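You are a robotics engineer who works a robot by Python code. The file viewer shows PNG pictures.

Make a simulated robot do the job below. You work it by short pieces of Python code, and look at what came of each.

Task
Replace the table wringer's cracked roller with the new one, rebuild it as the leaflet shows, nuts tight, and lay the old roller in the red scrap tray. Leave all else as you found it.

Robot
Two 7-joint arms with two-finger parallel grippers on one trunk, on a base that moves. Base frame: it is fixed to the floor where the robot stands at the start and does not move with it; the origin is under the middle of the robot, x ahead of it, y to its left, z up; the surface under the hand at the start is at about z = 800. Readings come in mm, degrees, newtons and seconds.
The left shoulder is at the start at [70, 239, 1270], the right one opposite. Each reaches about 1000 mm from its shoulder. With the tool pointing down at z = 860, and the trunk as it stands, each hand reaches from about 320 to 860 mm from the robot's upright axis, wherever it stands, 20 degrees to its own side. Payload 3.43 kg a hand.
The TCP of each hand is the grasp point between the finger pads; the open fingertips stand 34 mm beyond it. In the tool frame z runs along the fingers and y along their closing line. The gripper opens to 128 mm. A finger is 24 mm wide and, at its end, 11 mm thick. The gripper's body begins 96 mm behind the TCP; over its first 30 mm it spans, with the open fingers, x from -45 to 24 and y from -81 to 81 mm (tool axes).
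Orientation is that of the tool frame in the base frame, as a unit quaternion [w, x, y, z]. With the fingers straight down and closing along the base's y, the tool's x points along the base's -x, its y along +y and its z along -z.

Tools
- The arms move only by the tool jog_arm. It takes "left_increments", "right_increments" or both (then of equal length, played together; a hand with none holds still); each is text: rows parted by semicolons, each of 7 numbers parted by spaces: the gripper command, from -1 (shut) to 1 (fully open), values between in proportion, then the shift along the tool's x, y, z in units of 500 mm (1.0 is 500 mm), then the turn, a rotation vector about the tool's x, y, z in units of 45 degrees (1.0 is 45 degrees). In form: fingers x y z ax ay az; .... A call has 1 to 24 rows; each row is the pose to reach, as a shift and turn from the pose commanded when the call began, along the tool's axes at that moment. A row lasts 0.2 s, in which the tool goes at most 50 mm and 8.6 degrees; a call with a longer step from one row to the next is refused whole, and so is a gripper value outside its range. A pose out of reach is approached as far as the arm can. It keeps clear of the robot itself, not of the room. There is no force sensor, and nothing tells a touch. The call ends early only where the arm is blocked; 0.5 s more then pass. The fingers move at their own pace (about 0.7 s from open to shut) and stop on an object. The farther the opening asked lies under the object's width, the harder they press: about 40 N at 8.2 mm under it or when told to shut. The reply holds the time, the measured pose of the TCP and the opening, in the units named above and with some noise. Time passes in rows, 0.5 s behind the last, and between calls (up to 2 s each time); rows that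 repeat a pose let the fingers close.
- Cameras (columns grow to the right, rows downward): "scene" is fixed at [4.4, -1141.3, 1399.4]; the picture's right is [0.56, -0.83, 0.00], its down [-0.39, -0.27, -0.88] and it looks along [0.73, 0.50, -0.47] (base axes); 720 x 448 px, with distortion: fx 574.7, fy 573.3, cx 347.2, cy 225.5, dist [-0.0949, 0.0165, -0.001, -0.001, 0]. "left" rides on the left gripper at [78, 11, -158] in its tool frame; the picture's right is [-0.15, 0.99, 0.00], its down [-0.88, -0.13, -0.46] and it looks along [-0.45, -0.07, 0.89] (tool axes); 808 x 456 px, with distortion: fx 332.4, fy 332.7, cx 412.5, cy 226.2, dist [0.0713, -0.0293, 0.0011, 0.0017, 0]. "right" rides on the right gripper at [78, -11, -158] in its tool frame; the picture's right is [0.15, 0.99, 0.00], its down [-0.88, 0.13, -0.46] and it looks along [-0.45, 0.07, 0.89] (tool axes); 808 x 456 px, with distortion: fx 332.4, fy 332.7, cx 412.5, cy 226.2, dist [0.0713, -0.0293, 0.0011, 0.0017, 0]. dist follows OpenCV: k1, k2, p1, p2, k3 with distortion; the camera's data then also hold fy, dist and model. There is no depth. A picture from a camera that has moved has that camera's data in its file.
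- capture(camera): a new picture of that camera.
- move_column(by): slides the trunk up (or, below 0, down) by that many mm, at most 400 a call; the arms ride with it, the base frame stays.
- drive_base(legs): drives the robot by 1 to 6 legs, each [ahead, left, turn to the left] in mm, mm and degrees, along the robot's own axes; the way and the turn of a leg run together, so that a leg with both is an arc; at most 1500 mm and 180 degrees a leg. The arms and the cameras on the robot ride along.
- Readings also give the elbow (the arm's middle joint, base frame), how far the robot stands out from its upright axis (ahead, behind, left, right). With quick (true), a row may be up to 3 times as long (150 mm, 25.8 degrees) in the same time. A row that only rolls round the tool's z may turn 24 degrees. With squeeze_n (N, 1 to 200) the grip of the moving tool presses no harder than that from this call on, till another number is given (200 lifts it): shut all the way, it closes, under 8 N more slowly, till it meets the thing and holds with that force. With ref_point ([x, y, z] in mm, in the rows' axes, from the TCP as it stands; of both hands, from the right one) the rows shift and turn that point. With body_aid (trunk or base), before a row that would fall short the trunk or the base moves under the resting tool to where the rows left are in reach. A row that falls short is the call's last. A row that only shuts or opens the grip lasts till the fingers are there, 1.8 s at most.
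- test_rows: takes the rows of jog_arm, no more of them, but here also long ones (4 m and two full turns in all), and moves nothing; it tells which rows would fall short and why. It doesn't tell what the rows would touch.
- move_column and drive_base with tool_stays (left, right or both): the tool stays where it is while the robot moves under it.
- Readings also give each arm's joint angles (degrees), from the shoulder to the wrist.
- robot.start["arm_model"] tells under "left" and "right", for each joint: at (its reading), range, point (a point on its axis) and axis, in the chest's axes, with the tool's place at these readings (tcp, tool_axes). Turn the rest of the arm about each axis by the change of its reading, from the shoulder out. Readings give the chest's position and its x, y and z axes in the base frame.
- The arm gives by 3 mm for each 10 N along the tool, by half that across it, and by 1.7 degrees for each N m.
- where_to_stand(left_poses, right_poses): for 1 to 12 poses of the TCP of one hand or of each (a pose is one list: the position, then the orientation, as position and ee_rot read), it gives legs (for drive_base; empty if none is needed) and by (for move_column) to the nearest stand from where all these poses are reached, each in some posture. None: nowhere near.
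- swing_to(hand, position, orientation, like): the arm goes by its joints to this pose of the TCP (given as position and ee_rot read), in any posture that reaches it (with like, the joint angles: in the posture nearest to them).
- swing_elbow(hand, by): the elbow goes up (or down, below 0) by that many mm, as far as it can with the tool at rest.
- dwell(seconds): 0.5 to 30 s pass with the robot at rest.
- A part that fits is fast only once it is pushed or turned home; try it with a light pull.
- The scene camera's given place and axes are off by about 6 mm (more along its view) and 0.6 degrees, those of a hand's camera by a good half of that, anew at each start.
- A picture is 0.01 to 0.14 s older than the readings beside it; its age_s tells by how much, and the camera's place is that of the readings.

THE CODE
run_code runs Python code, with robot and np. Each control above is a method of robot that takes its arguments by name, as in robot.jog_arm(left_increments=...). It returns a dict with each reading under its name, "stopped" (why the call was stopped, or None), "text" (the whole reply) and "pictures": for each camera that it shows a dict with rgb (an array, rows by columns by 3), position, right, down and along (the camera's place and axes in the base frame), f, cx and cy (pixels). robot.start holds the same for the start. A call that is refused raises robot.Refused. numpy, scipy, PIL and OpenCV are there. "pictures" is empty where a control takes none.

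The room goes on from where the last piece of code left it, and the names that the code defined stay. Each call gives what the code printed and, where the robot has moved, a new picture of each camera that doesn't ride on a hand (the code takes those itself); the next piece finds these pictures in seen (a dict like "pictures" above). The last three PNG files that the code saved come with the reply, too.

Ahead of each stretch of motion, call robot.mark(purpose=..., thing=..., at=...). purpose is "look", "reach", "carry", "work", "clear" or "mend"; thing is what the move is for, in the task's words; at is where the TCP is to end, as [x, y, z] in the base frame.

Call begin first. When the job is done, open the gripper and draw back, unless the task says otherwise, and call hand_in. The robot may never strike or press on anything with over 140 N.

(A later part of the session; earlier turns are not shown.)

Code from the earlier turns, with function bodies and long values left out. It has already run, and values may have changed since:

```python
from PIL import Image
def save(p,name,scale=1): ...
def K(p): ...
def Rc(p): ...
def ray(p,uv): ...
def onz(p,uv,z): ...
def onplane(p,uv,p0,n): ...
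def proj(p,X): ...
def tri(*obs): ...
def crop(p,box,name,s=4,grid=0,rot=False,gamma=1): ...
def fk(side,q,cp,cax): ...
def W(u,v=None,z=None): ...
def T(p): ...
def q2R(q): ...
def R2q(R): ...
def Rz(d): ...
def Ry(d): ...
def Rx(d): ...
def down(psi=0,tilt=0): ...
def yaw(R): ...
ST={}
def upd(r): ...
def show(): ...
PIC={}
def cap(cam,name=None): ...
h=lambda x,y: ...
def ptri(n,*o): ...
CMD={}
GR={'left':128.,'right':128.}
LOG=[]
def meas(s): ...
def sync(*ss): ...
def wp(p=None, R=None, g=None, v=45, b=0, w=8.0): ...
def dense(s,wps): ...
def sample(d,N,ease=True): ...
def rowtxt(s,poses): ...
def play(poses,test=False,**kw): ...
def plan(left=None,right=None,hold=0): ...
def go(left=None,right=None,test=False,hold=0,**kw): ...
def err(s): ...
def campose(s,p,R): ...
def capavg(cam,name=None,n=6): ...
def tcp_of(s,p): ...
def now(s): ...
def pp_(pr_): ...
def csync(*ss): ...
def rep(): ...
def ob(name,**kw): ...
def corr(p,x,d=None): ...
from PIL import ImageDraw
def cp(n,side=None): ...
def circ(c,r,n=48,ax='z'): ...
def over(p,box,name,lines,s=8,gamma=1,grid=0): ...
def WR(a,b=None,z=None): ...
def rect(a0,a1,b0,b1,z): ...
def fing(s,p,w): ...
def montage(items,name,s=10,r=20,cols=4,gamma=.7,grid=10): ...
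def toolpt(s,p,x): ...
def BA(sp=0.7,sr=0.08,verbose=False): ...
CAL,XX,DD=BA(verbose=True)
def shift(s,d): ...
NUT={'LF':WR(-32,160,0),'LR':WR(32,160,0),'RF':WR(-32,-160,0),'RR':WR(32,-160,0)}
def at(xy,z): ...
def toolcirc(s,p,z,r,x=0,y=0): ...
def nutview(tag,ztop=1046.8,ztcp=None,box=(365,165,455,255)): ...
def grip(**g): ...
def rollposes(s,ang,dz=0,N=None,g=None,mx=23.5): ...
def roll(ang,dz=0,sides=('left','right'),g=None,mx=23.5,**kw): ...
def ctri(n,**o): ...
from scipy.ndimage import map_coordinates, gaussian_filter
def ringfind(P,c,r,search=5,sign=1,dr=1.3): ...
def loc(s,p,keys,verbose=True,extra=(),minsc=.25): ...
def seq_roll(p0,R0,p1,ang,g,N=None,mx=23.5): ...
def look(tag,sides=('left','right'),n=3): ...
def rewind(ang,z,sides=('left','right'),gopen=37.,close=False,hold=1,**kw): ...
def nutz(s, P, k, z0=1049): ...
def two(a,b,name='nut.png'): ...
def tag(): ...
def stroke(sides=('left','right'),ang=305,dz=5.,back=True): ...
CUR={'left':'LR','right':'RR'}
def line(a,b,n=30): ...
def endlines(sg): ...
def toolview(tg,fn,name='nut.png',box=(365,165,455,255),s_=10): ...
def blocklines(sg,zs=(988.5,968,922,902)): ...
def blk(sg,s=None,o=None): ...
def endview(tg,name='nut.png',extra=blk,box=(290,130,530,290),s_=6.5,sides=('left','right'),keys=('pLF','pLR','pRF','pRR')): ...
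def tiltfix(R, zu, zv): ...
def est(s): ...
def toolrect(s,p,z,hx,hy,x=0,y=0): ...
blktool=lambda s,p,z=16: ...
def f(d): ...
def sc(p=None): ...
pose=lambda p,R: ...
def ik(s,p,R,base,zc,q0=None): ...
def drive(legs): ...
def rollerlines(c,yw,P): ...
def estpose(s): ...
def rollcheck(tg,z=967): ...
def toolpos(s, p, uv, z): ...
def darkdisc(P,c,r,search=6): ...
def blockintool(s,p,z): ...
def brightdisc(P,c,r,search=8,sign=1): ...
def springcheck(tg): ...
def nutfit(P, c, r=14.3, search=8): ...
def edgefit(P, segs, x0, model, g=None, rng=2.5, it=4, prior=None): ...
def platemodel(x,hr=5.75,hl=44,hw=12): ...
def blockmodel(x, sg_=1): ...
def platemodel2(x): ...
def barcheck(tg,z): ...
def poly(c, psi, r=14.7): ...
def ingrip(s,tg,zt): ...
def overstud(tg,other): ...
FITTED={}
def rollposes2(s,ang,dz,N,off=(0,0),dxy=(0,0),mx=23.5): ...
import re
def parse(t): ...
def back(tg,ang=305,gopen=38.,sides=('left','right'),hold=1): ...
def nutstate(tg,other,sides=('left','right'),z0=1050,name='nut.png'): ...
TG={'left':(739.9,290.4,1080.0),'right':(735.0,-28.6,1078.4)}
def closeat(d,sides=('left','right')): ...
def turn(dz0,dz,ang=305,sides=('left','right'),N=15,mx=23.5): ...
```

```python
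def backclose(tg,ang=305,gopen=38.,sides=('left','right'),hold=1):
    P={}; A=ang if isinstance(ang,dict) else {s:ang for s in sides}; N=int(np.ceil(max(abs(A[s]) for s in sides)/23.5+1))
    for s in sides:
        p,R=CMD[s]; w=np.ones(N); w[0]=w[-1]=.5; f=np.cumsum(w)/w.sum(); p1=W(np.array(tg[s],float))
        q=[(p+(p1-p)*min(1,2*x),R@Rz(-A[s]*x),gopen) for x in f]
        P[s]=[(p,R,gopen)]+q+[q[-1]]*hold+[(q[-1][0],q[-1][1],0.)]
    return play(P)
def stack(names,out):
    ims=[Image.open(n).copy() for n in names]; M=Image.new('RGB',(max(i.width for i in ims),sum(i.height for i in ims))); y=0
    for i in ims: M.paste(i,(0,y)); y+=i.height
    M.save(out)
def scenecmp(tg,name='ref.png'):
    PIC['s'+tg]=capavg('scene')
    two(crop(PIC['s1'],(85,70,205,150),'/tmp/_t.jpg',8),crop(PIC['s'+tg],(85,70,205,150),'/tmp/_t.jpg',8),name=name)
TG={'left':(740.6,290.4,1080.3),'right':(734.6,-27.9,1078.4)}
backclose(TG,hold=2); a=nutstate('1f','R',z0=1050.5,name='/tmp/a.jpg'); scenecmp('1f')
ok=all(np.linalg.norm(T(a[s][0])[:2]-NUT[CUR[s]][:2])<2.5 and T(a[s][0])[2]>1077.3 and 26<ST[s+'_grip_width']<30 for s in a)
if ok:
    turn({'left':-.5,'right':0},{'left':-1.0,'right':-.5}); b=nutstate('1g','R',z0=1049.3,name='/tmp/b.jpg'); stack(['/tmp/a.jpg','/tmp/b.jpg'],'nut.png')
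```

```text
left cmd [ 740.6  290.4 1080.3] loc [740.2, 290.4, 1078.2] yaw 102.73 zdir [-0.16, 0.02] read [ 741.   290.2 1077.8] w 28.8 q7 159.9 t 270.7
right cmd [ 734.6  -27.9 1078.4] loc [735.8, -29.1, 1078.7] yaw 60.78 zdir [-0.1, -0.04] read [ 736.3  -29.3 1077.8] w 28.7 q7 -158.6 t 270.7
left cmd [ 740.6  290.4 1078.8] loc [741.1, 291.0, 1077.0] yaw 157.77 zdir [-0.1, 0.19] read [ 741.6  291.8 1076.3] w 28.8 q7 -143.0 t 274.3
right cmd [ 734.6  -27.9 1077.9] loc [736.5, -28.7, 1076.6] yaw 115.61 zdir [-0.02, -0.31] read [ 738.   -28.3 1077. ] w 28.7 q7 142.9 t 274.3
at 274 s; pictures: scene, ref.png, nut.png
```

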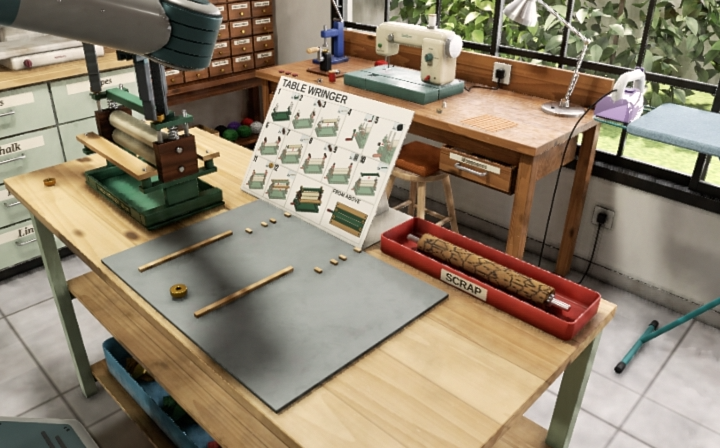

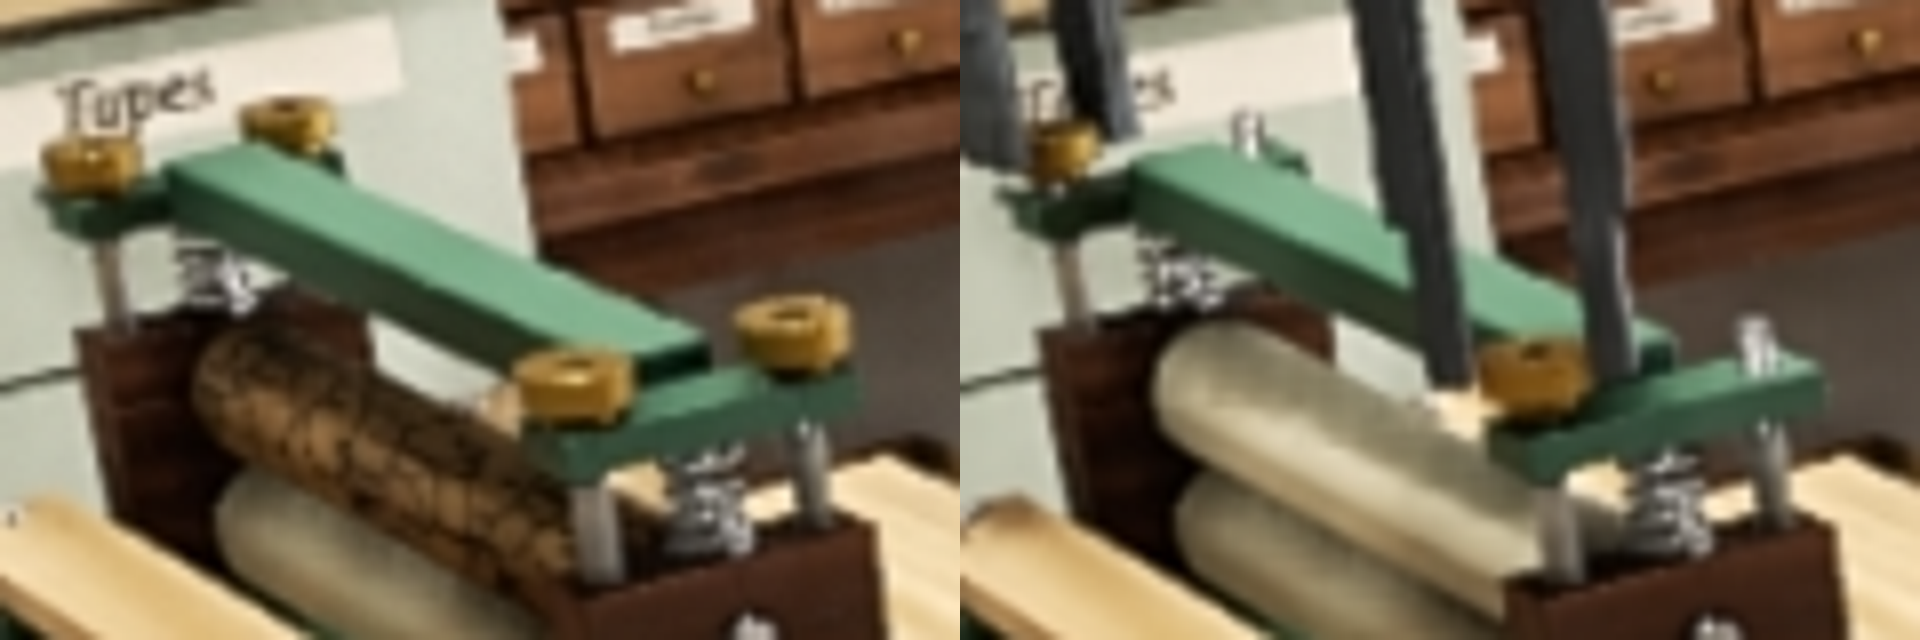

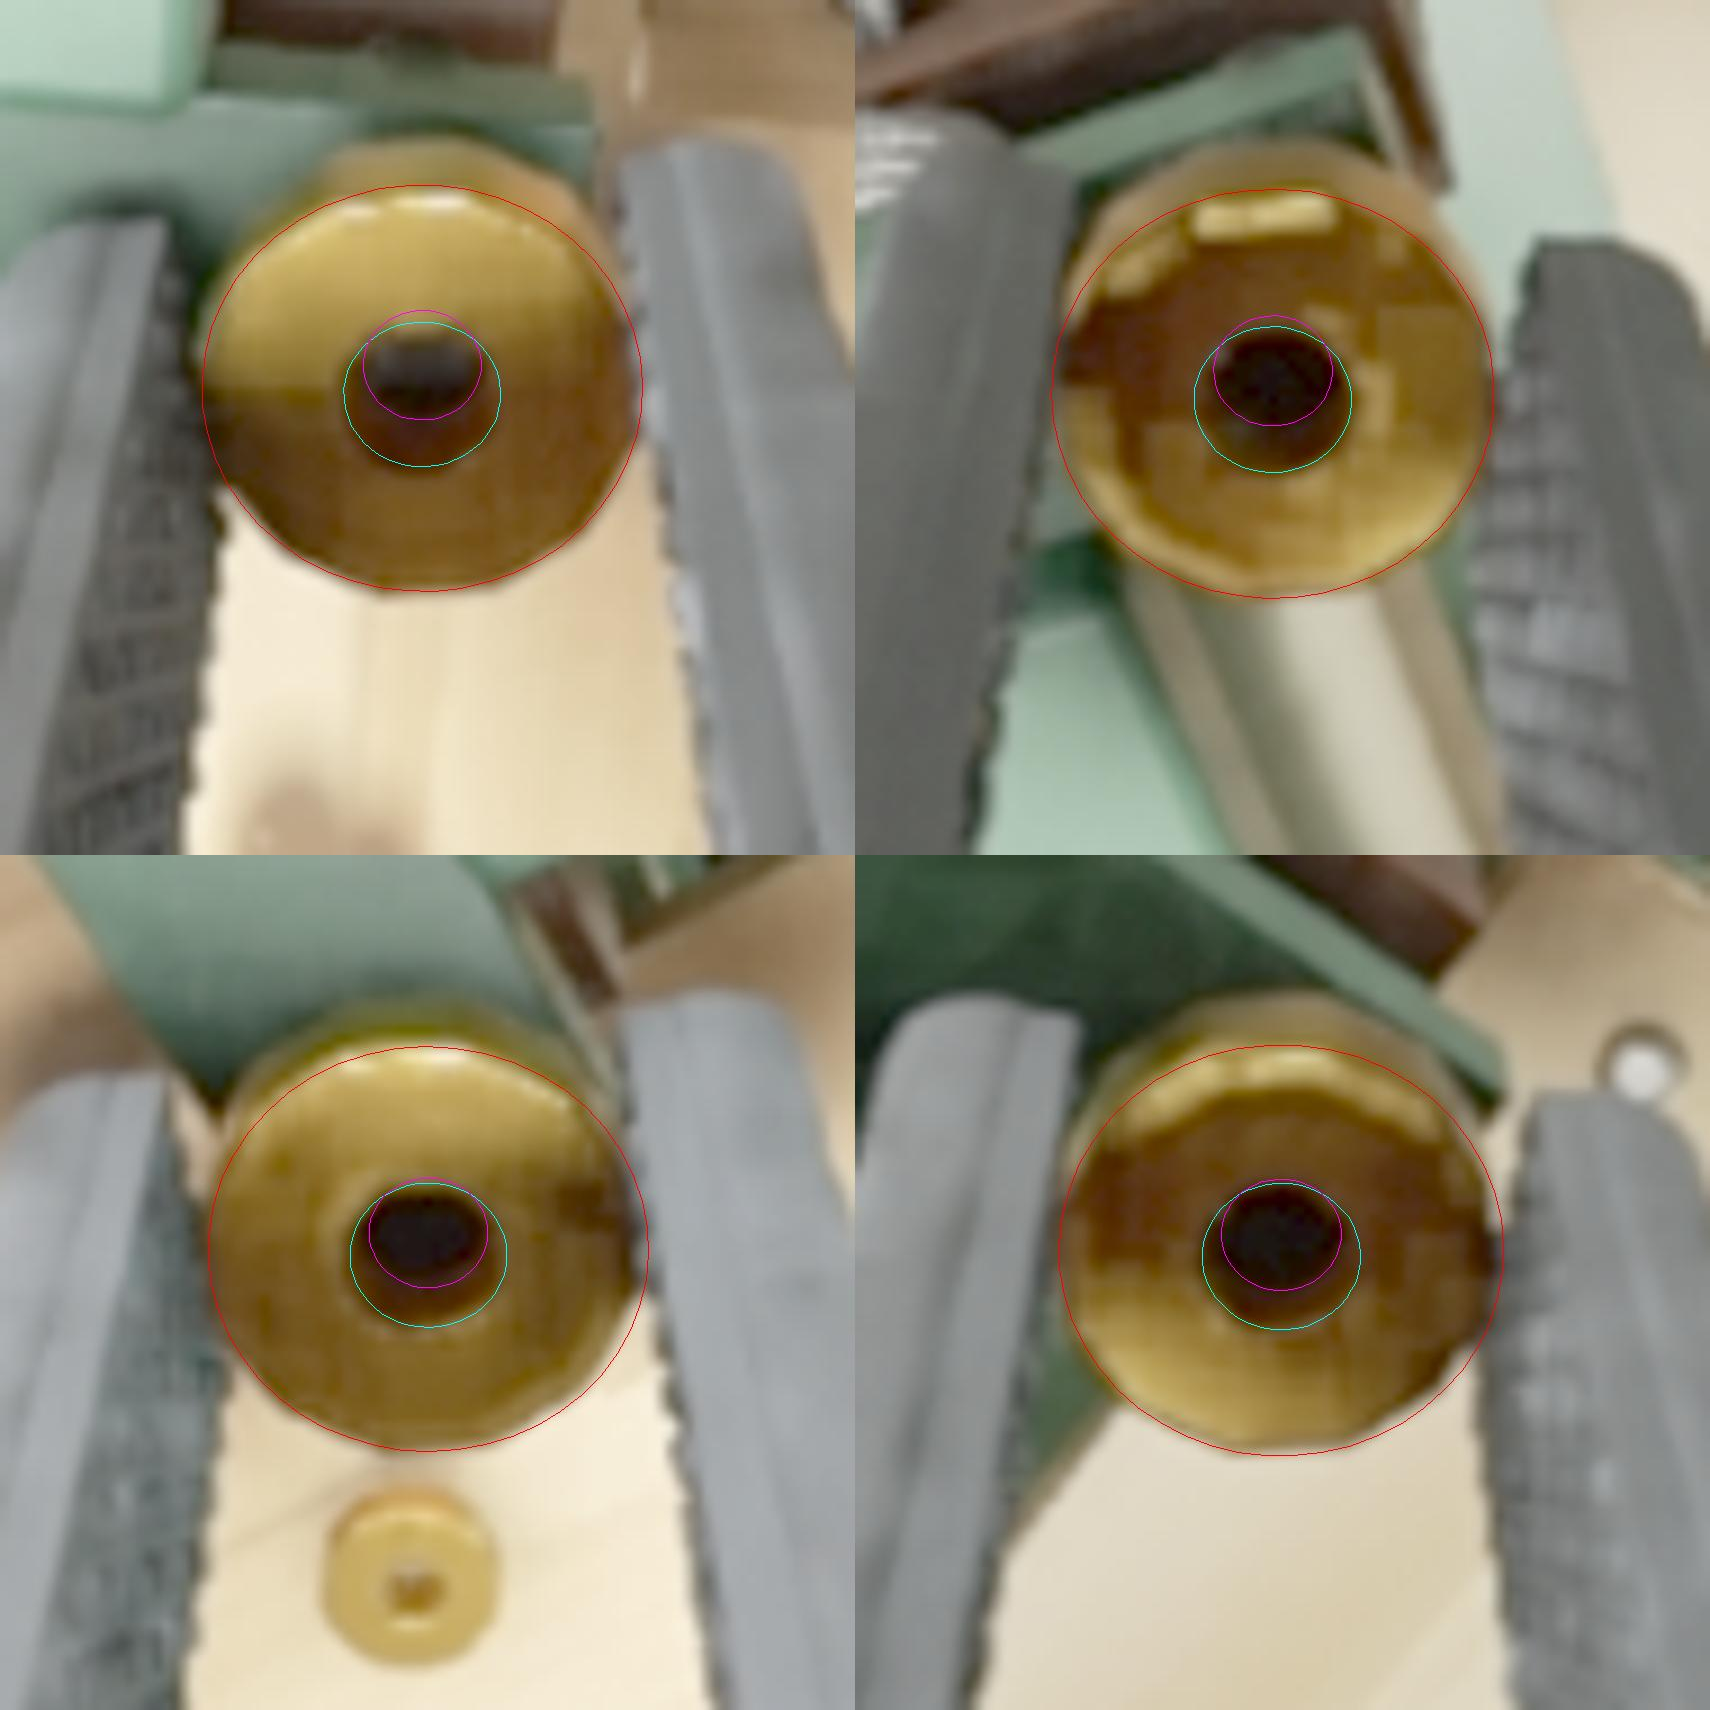

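```python
def cycle(tg,other,za,zb,dz0={'left':-.3,'right':0},dz={'left':-1.0,'right':-.5},sides=('left','right')):
    backclose(TG,hold=2,sides=sides); a=nutstate(tg+'a',other,sides,z0=za,name='/tmp/a.jpg'); scenecmp(tg)
    ok=all(np.linalg.norm(T(a[s][0])[:2]-NUT[CUR[s]][:2])<2.5 and T(a[s][0])[2]>1077.2 and 26<ST[s+'_grip_width']<30 for s in a)
    if ok:
        turn(dz0,dz,sides=sides); b=nutstate(tg+'b',other,sides,z0=zb,name='/tmp/b.jpg'); stack(['/tmp/a.jpg','/tmp/b.jpg'],'nut.png')
    else: print('not turned'); stack(['/tmp/a.jpg'],'nut.png')
cycle('2','R',1049.2,1048)
```

```text
left cmd [ 740.6  290.4 1080.3] loc [739.7, 290.7, 1080.1] yaw 102.87 zdir [0.23, -0.01] read [ 740.9  290.3 1078.9] w 29.0 q7 160.3 t 278.7
right cmd [ 734.6  -27.9 1078.4] loc [736.1, -29.0, 1079.1] yaw 60.58 zdir [-0.12, 0.02] read [ 736.6  -29.5 1077.4] w 28.9 q7 -158.3 t 278.7
left cmd [ 740.6  290.4 1079. ] loc [740.7, 290.8, 1078.4] yaw 158.02 zdir [-0.22, 0.33] read [ 741.5  290.2 1079. ] w 29.0 q7 -142.8 t 282.3
right cmd [ 734.6  -27.9 1077.9] loc [736.3, -28.6, 1077.2] yaw 115.62 zdir [0.13, -0.33] read [ 736.2  -28.6 1076.5] w 28.9 q7 143.2 t 282.3
at 282 s; pictures: scene, ref.png, nut.png
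```

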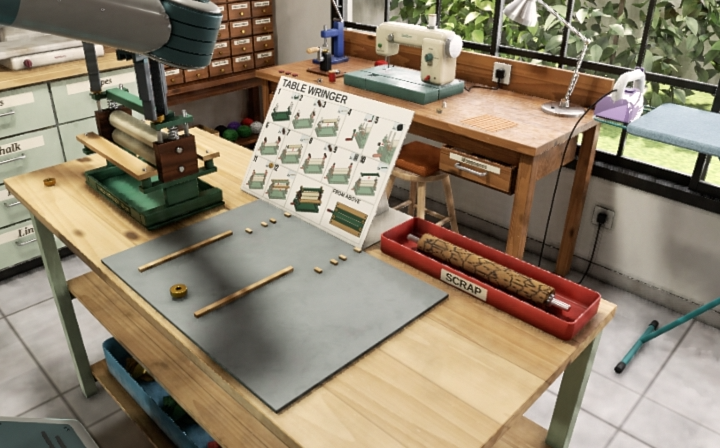

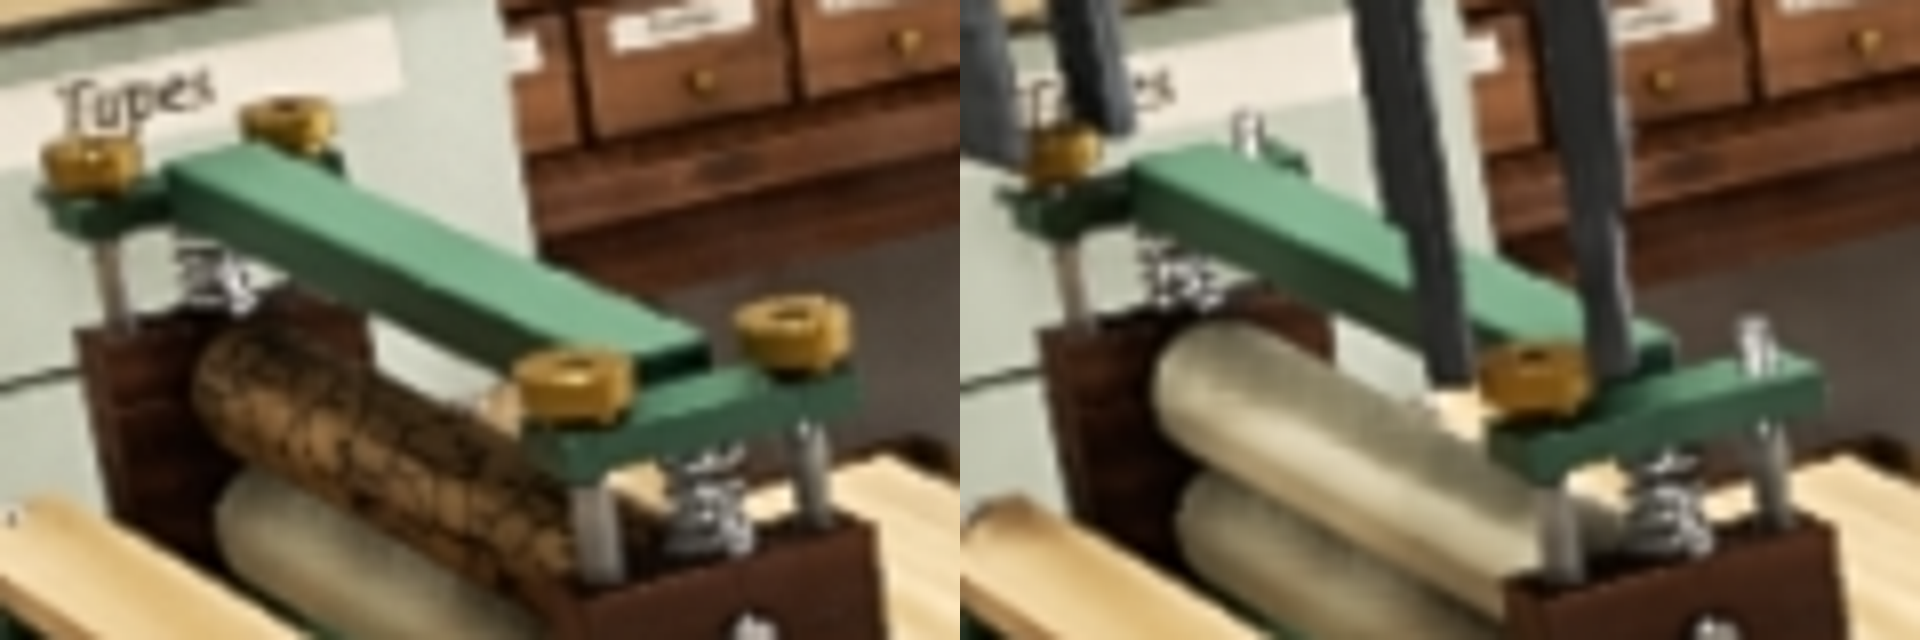

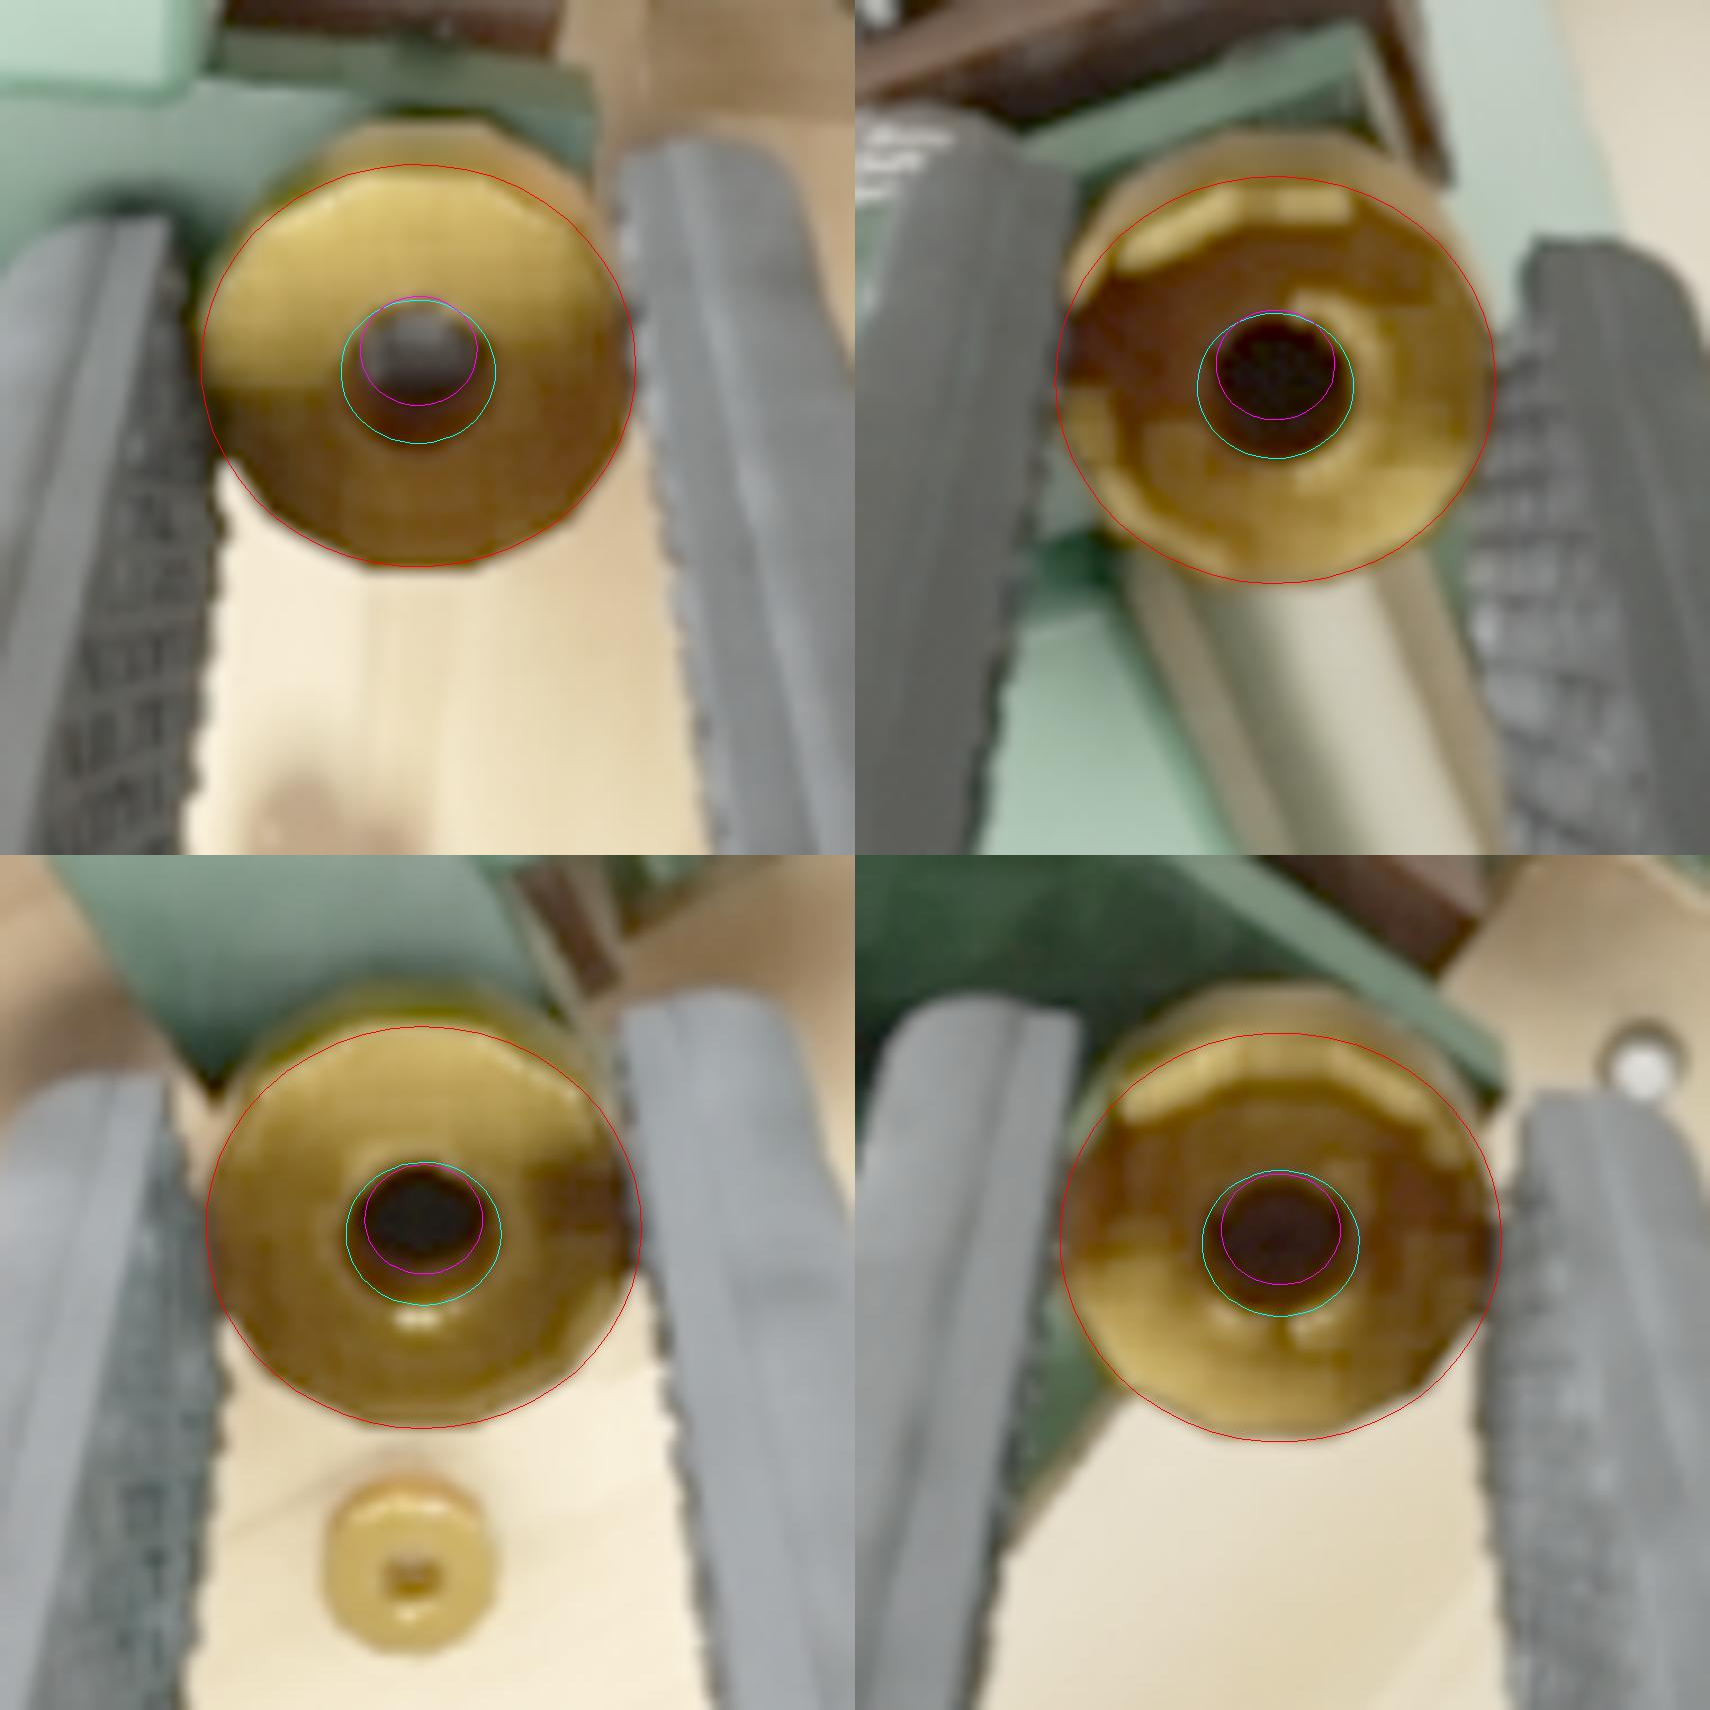

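```python
def nutphase(s,p,zt=None,z0=1047.5):
    # angle of the nut's flats in the tool frame (deg, mod 30, + = CCW from above), from the rim facing away from the camera
    P=corr(p,CAL[s[0]]); t,R=tcp_of(s,p); zt=t[2]-z0 if zt is None else zt
    rgb=p['rgb'].astype(float); g=np.log(rgb[...,2]+12)
    th=np.radians(np.arange(180-56,180+56.1,2)); rs=np.arange(11.5,18,.05)
    X=np.stack([rs[None]*np.cos(th)[:,None],rs[None]*np.sin(th)[:,None],np.full((len(th),len(rs)),zt)],-1)
    uv=proj(P,t+X.reshape(-1,3)@R.T); I=map_coordinates(g,[uv[:,1],uv[:,0]],order=3).reshape(len(th),-1)
    D=np.clip(I[:,12:]-I[:,:-12],0,None); rr=rs[6:-6]; w=np.clip(D-.6*D.max(1)[:,None],0,None); r=(w*rr).sum(1)/(w.sum(1)+1e-9); ok=D.max(1)>.08
    best=[]
    for ph in np.arange(0,30,.25):
        a=(np.degrees(th)+ph+15)%30-15; m=14.15/np.cos(np.radians(a))
        A=np.stack([np.ones_like(th),np.cos(th),np.sin(th),np.cos(2*th),np.sin(2*th)],1)[ok]; y=(r-m)[ok]; wt=np.ones(len(y))
        for it in range(3):
            c=np.linalg.lstsq(A*wt[:,None],y*wt,rcond=None)[0]; e=y-A@c; wt=1/np.sqrt(1+(e/.15)**2)
        best.append((np.mean(np.log1p((e/.12)**2)),ph))
    best.sort(); ph=best[0][1]; yaw=np.degrees(np.arctan2(-T(R[:,0])[1],-T(R[:,0])[0]))
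    return ph,(ph+yaw)%30,best[0][0],best[-1][0]
for s in('left','right'):
    for k in ['4','5','6','z','1a','1b','1c','1d','1e','1f','1g','2a','2b']:
        if s[0]+k in PIC:
            p=PIC[s[0]+k]; print(s,k,pp_(tcp_of(s,p)),np.round(nutphase(s,p,zt=(25.5 if k in('z','1a','1b') else None),z0=1047 if k in '456' else 1050),2))
```

```text
left 4 [739.7, 288.7, 1104.6] yaw 148.19 zdir [0.04, -0.12] [8.  6.2 0.9 1.3]
left 6 [738.9, 292.4, 1073.8] yaw 140.03 zdir [-0.1, -0.07] [26.2 16.3  0.2  1.3]
left z [740.0, 291.3, 1090.8] yaw 102.97 zdir [0.08, -0.08] [16.2 29.2  0.4  1.4]
left 1a [738.7, 290.1, 1082.6] yaw 102.93 zdir [0.25, 0.13] [17.5  0.4  0.4  1.4]
left 1b [740.0, 290.1, 1077.7] yaw 157.92 zdir [-0.12, 0.17] [ 4.2 12.2  1.   1.3]
left 1c [739.4, 291.8, 1079.8] yaw 102.75 zdir [0.03, 0.09] [28.2 11.   0.5  1.2]
left 1d [739.5, 291.2, 1080.3] yaw 102.70 zdir [-0.09, 0.1] [ 0.2 12.9  0.5  1.2]
left 1e [739.4, 290.4, 1078.7] yaw 157.74 zdir [-0.04, 0.14] [0.5 8.2 0.4 1.4]
left 1f [739.4, 291.1, 1078.7] yaw 102.67 zdir [-0.24, 0.05] [26.   8.7  0.4  1.2]
left 1g [740.5, 290.0, 1079.3] yaw 157.77 zdir [-0.03, 0.19] [27.8  5.5  0.4  1.2]
left 2a [737.9, 291.7, 1081.7] yaw 102.88 zdir [0.13, -0.0] [23.8  6.6  0.6  1.2]
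left 2b [739.2, 290.4, 1079.0] yaw 158.03 zdir [-0.2, 0.34] [20.5 28.5  0.3  1.3]
right 4 [747.4, -30.0, 1133.4] yaw 179.89 zdir [0.49, -0.03] [26.2 26.1  2.7  3.3]
right 5 [736.4, -29.9, 1104.3] yaw 110.06 zdir [0.2, -0.14] [20.8 10.8  0.9  1.7]
right 6 [739.4, -28.7, 1075.9] yaw 98.01 zdir [0.43, -0.07] [ 9.8 17.8  0.6  1.3]
right z [737.9, -28.2, 1093.4] yaw 60.63 zdir [0.25, -0.21] [16.5 17.1  1.9  2.3]
right 1a [736.3, -30.5, 1083.4] yaw 60.49 zdir [0.44, -0.08] [11.  11.5  1.7  2.2]
right 1b [736.5, -27.2, 1076.1] yaw 115.87 zdir [0.15, 0.25] [24.5 20.4  0.3  1.5]
right 1c [737.8, -28.8, 1078.3] yaw 60.57 zdir [-0.21, -0.11] [21.8 22.3  1.7  2. ]
right 1d [737.3, -28.6, 1078.3] yaw 60.48 zdir [-0.21, -0.17] [19.2 19.7  1.6  2.2]
right 1e [737.5, -29.5, 1077.3] yaw 115.56 zdir [0.16, -0.18] [17.8 13.3  0.6  1.5]
right 1f [738.2, -28.9, 1078.3] yaw 60.73 zdir [-0.01, -0.12] [8.5 9.2 1.5 2. ]
right 1g [736.8, -27.8, 1076.6] yaw 115.59 zdir [0.11, -0.36] [10.8  6.3  0.4  1.5]
right 2a [736.7, -29.0, 1078.3] yaw 60.57 zdir [-0.08, -0.05] [6.5 7.1 1.2 1.6]
right 2b [738.0, -27.9, 1077.5] yaw 115.60 zdir [0.26, -0.37] [6.5 2.1 0.5 1.8]
at 282 s; pictures: none, as the robot has not moved
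```

```python
def dph(a,b): return (a-b+15)%30-15
def segstroke(tg,other,segs=(102,102,101),sides=('left','right'),dz={'left':-.4,'right':0},z0={'left':1048,'right':1047.2}):
    act=list(sides); ph={}; w={}; done={s:0 for s in sides}; rows=[]
    nutstate(tg+'0',other,sides,z0=1047.5,name='/tmp/s0.jpg'); rows.append('/tmp/s0.jpg')
    for s in sides: ph[s]=nutphase(s,PIC[s[0]+tg+'0'],z0=z0[s]); w[s]=ST[s+'_grip_width']; print('   ',s,np.round(ph[s],2))
    for i,a in enumerate(segs):
        if not act: break
        N=int(np.ceil(a/23.5+.5))
        play({s:rollposes2(s,-a,dz[s]*a/305,N) for s in act})
        o=nutstate(tg+str(i+1),other,sides,z0=1047.5,name='/tmp/s%d.jpg'%(i+1)); rows.append('/tmp/s%d.jpg'%(i+1))
        for s in list(act):
            done[s]+=a; q=nutphase(s,PIC[s[0]+tg+str(i+1)],z0=z0[s]); dw=ST[s+'_grip_width']-w[s]; off=np.linalg.norm(T(o[s][0])[:2]-NUT[CUR[s]][:2])
            print('   ',s,np.round(q,2),'dphase %.1f dw %.1f off %.1f'%(dph(q[0],ph[s][0]),dw,off))
            if abs(dw)>.35 or off>3: act.remove(s)
    stack(rows,'/tmp/all.jpg'); im=Image.open('/tmp/all.jpg'); im.resize((im.width//2,im.height//2),Image.LANCZOS).save('nut.png')
    return done,act
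TG={'left':(740.6,290.5,1079.3),'right':(734.6,-27.9,1077.6)}
backclose(TG,hold=2); scenecmp('3')
done,act=segstroke('3','R'); print(done,act)
```

```text
left cmd [ 740.6  290.5 1079.3] loc [739.9, 289.2, 1078.6] yaw 102.93 zdir [-0.15, 0.09] read [ 741.   290.4 1077.3] w 26.9 q7 160.2 t 287.4
right cmd [ 734.6  -27.9 1077.6] loc [735.6, -29.8, 1078.2] yaw 60.94 zdir [-0.16, -0.17] read [ 735.5  -28.3 1077.7] w 27.0 q7 -158.7 t 287.4
    left [22.5  5.3  0.6  1.3]
    right [5.5 6.5 1.6 1.9]
left cmd [ 740.6  290.5 1079.2] loc [738.3, 291.3, 1078.7] yaw 1.19 zdir [-0.2, 0.12] read [ 739.9  290.9 1076.9] w 26.9 q7 59.4 t 288.9
right cmd [ 734.6  -27.9 1077.6] loc [735.4, -27.4, 1077.3] yaw -41.31 zdir [-0.36, 0.11] read [ 735.8  -28.1 1077. ] w 27.0 q7 -57.1 t 288.9
    left [24.  25.2  0.9  1.9] dphase 1.5 dw 0.0 off 1.5
    right [ 7.8 26.4  1.7  2.2] dphase 2.2 dw 0.0 off 1.8
left cmd [ 740.6  290.5 1079. ] loc [740.3, 292.3, 1076.6] yaw -100.75 zdir [-0.02, 0.3] read [ 740.9  292.5 1076.7] w 26.9 q7 -41.8 t 290.5
right cmd [ 734.6  -27.9 1077.6] loc [737.0, -27.7, 1077.9] yaw -143.56 zdir [0.31, 0.34] read [ 737.7  -27.9 1077.7] w 27.0 q7 44.2 t 290.5
    left [18.   7.3  0.9  1.4] dphase -4.5 dw 0.0 off 1.3
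    right [ 6.  12.4  0.4  1.4] dphase 0.5 dw 0.0 off 1.4
left cmd [ 740.6  290.5 1078.9] loc [741.7, 290.9, 1075.8] yaw 157.66 zdir [0.14, 0.15] read [ 743.7  290.8 1076.3] w 26.9 q7 -142.9 t 292.1
right cmd [ 734.6  -27.9 1077.6] loc [737.2, -29.7, 1076.6] yaw 115.39 zdir [-0.01, -0.28] read [ 737.2  -29.6 1076.7] w 27.0 q7 143.2 t 292.1
    left [23.8  1.4  0.5  1.3] dphase 1.2 dw 0.0 off 1.9
    right [5.8 1.1 0.5 1.7] dphase 0.2 dw 0.0 off 1.3
{'left': 305, 'right': 305} ['left', 'right']
at 292 s; pictures: scene, ref.png, nut.png
```

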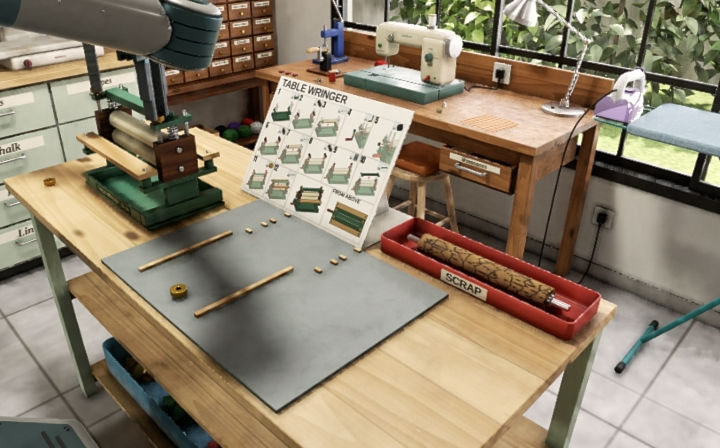

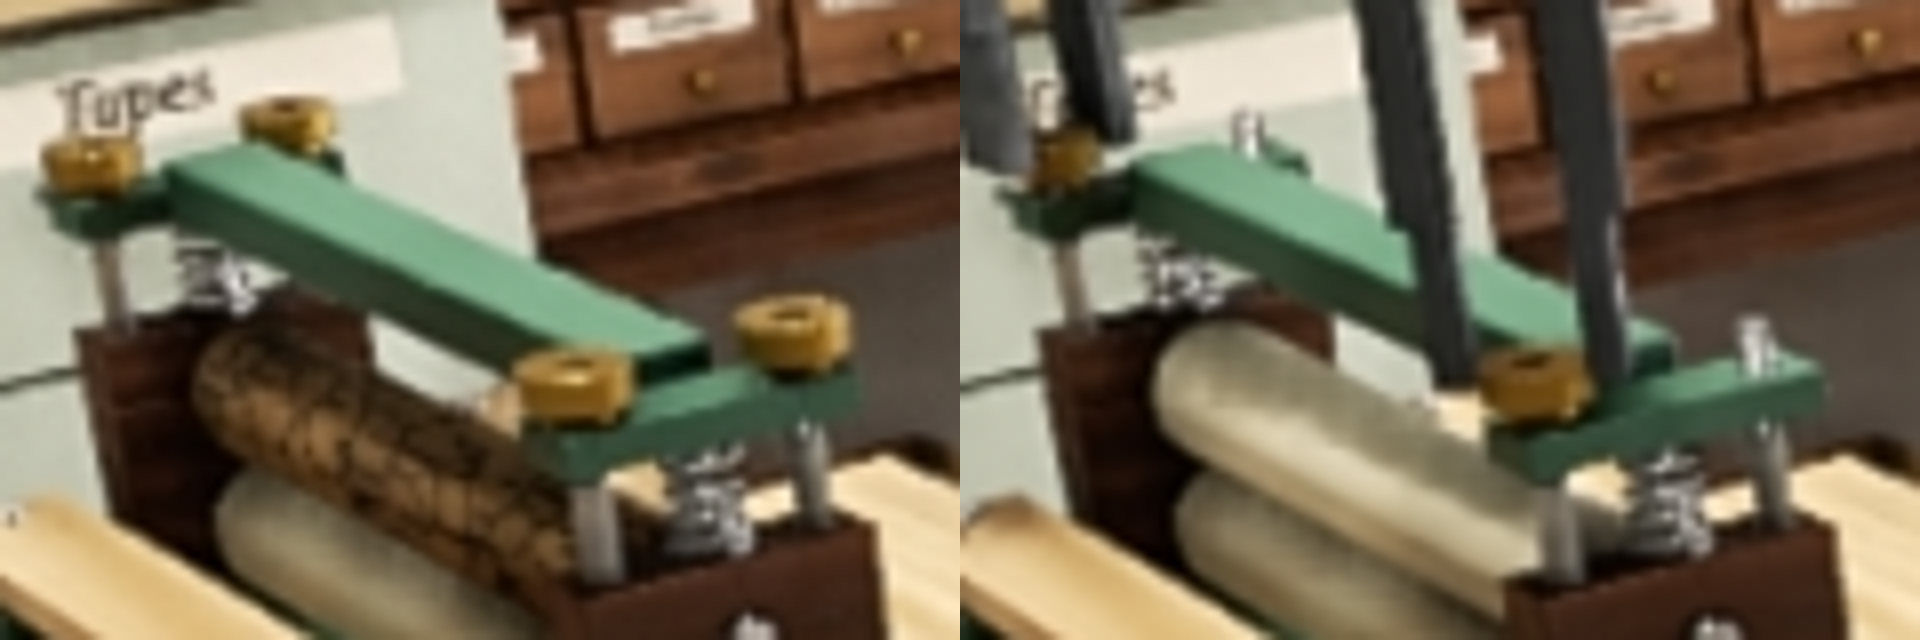

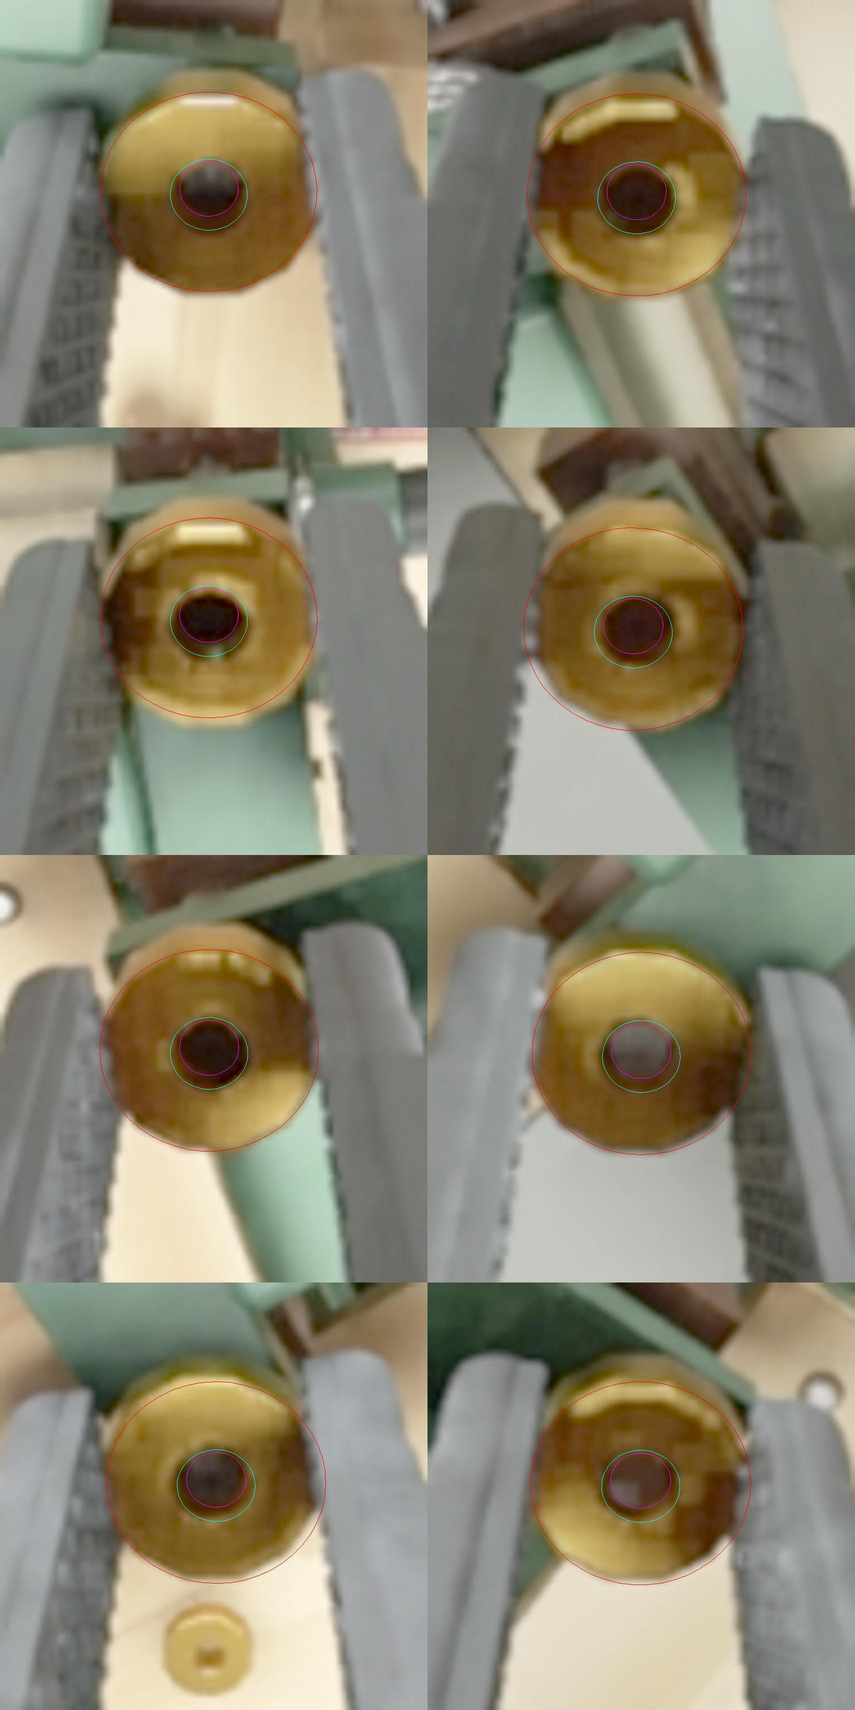

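```python
PIC['s3e']=capavg('scene')
def sidecrop(keys,box,s=18):
    ims=[crop(PIC[k],box,'/tmp/_t.jpg',s) for k in keys]; M=Image.new('RGB',(sum(i.width for i in ims),ims[0].height)); x=0
    for i in ims: M.paste(i,(x,0)); x+=i.width
    d=ImageDraw.Draw(M)
    for y in range(0,M.height,s*4): d.line([(0,y),(M.width,y)],fill=(255,0,0))
    return M
a=sidecrop(['s1','s2','s3','s3e'],(144,106,170,134)); b=sidecrop(['s1','s2','s3','s3e'],(85,78,111,106)); a.save('/tmp/a.jpg'); b.save('/tmp/b.jpg'); stack(['/tmp/a.jpg','/tmp/b.jpg'],'ref.png')
ims=[]
for k in ['r6','r7','r33','l6','l7','l33']:
    s='left' if k[0]=='l' else 'right'; print(k,pp_(tcp_of(s,PIC[k])))
    ims.append(crop(PIC[k],(375,165,450,240),'/tmp/_t.jpg',8,gamma=.45))
M=Image.new('RGB',(1800,1200))
for i,im in enumerate(ims): M.paste(im,((i%3)*600,(i//3)*600))
M.save('nut.png')
```

```text
r6 [739.4, -28.7, 1075.9] yaw 98.01 zdir [0.43, -0.07]
r7 [735.7, -27.6, 1075.7] yaw -162.38 zdir [0.71, 0.64]
r33 [738.3, -30.7, 1075.7] yaw 115.39 zdir [0.12, -0.35]
l6 [738.9, 292.4, 1073.8] yaw 140.03 zdir [-0.1, -0.07]
l7 [733.9, 283.8, 1076.4] yaw -120.81 zdir [-0.59, -1.37]
l33 [740.9, 290.5, 1077.6] yaw 157.65 zdir [0.17, 0.11]
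at 292 s; pictures: ref.png, nut.png
```

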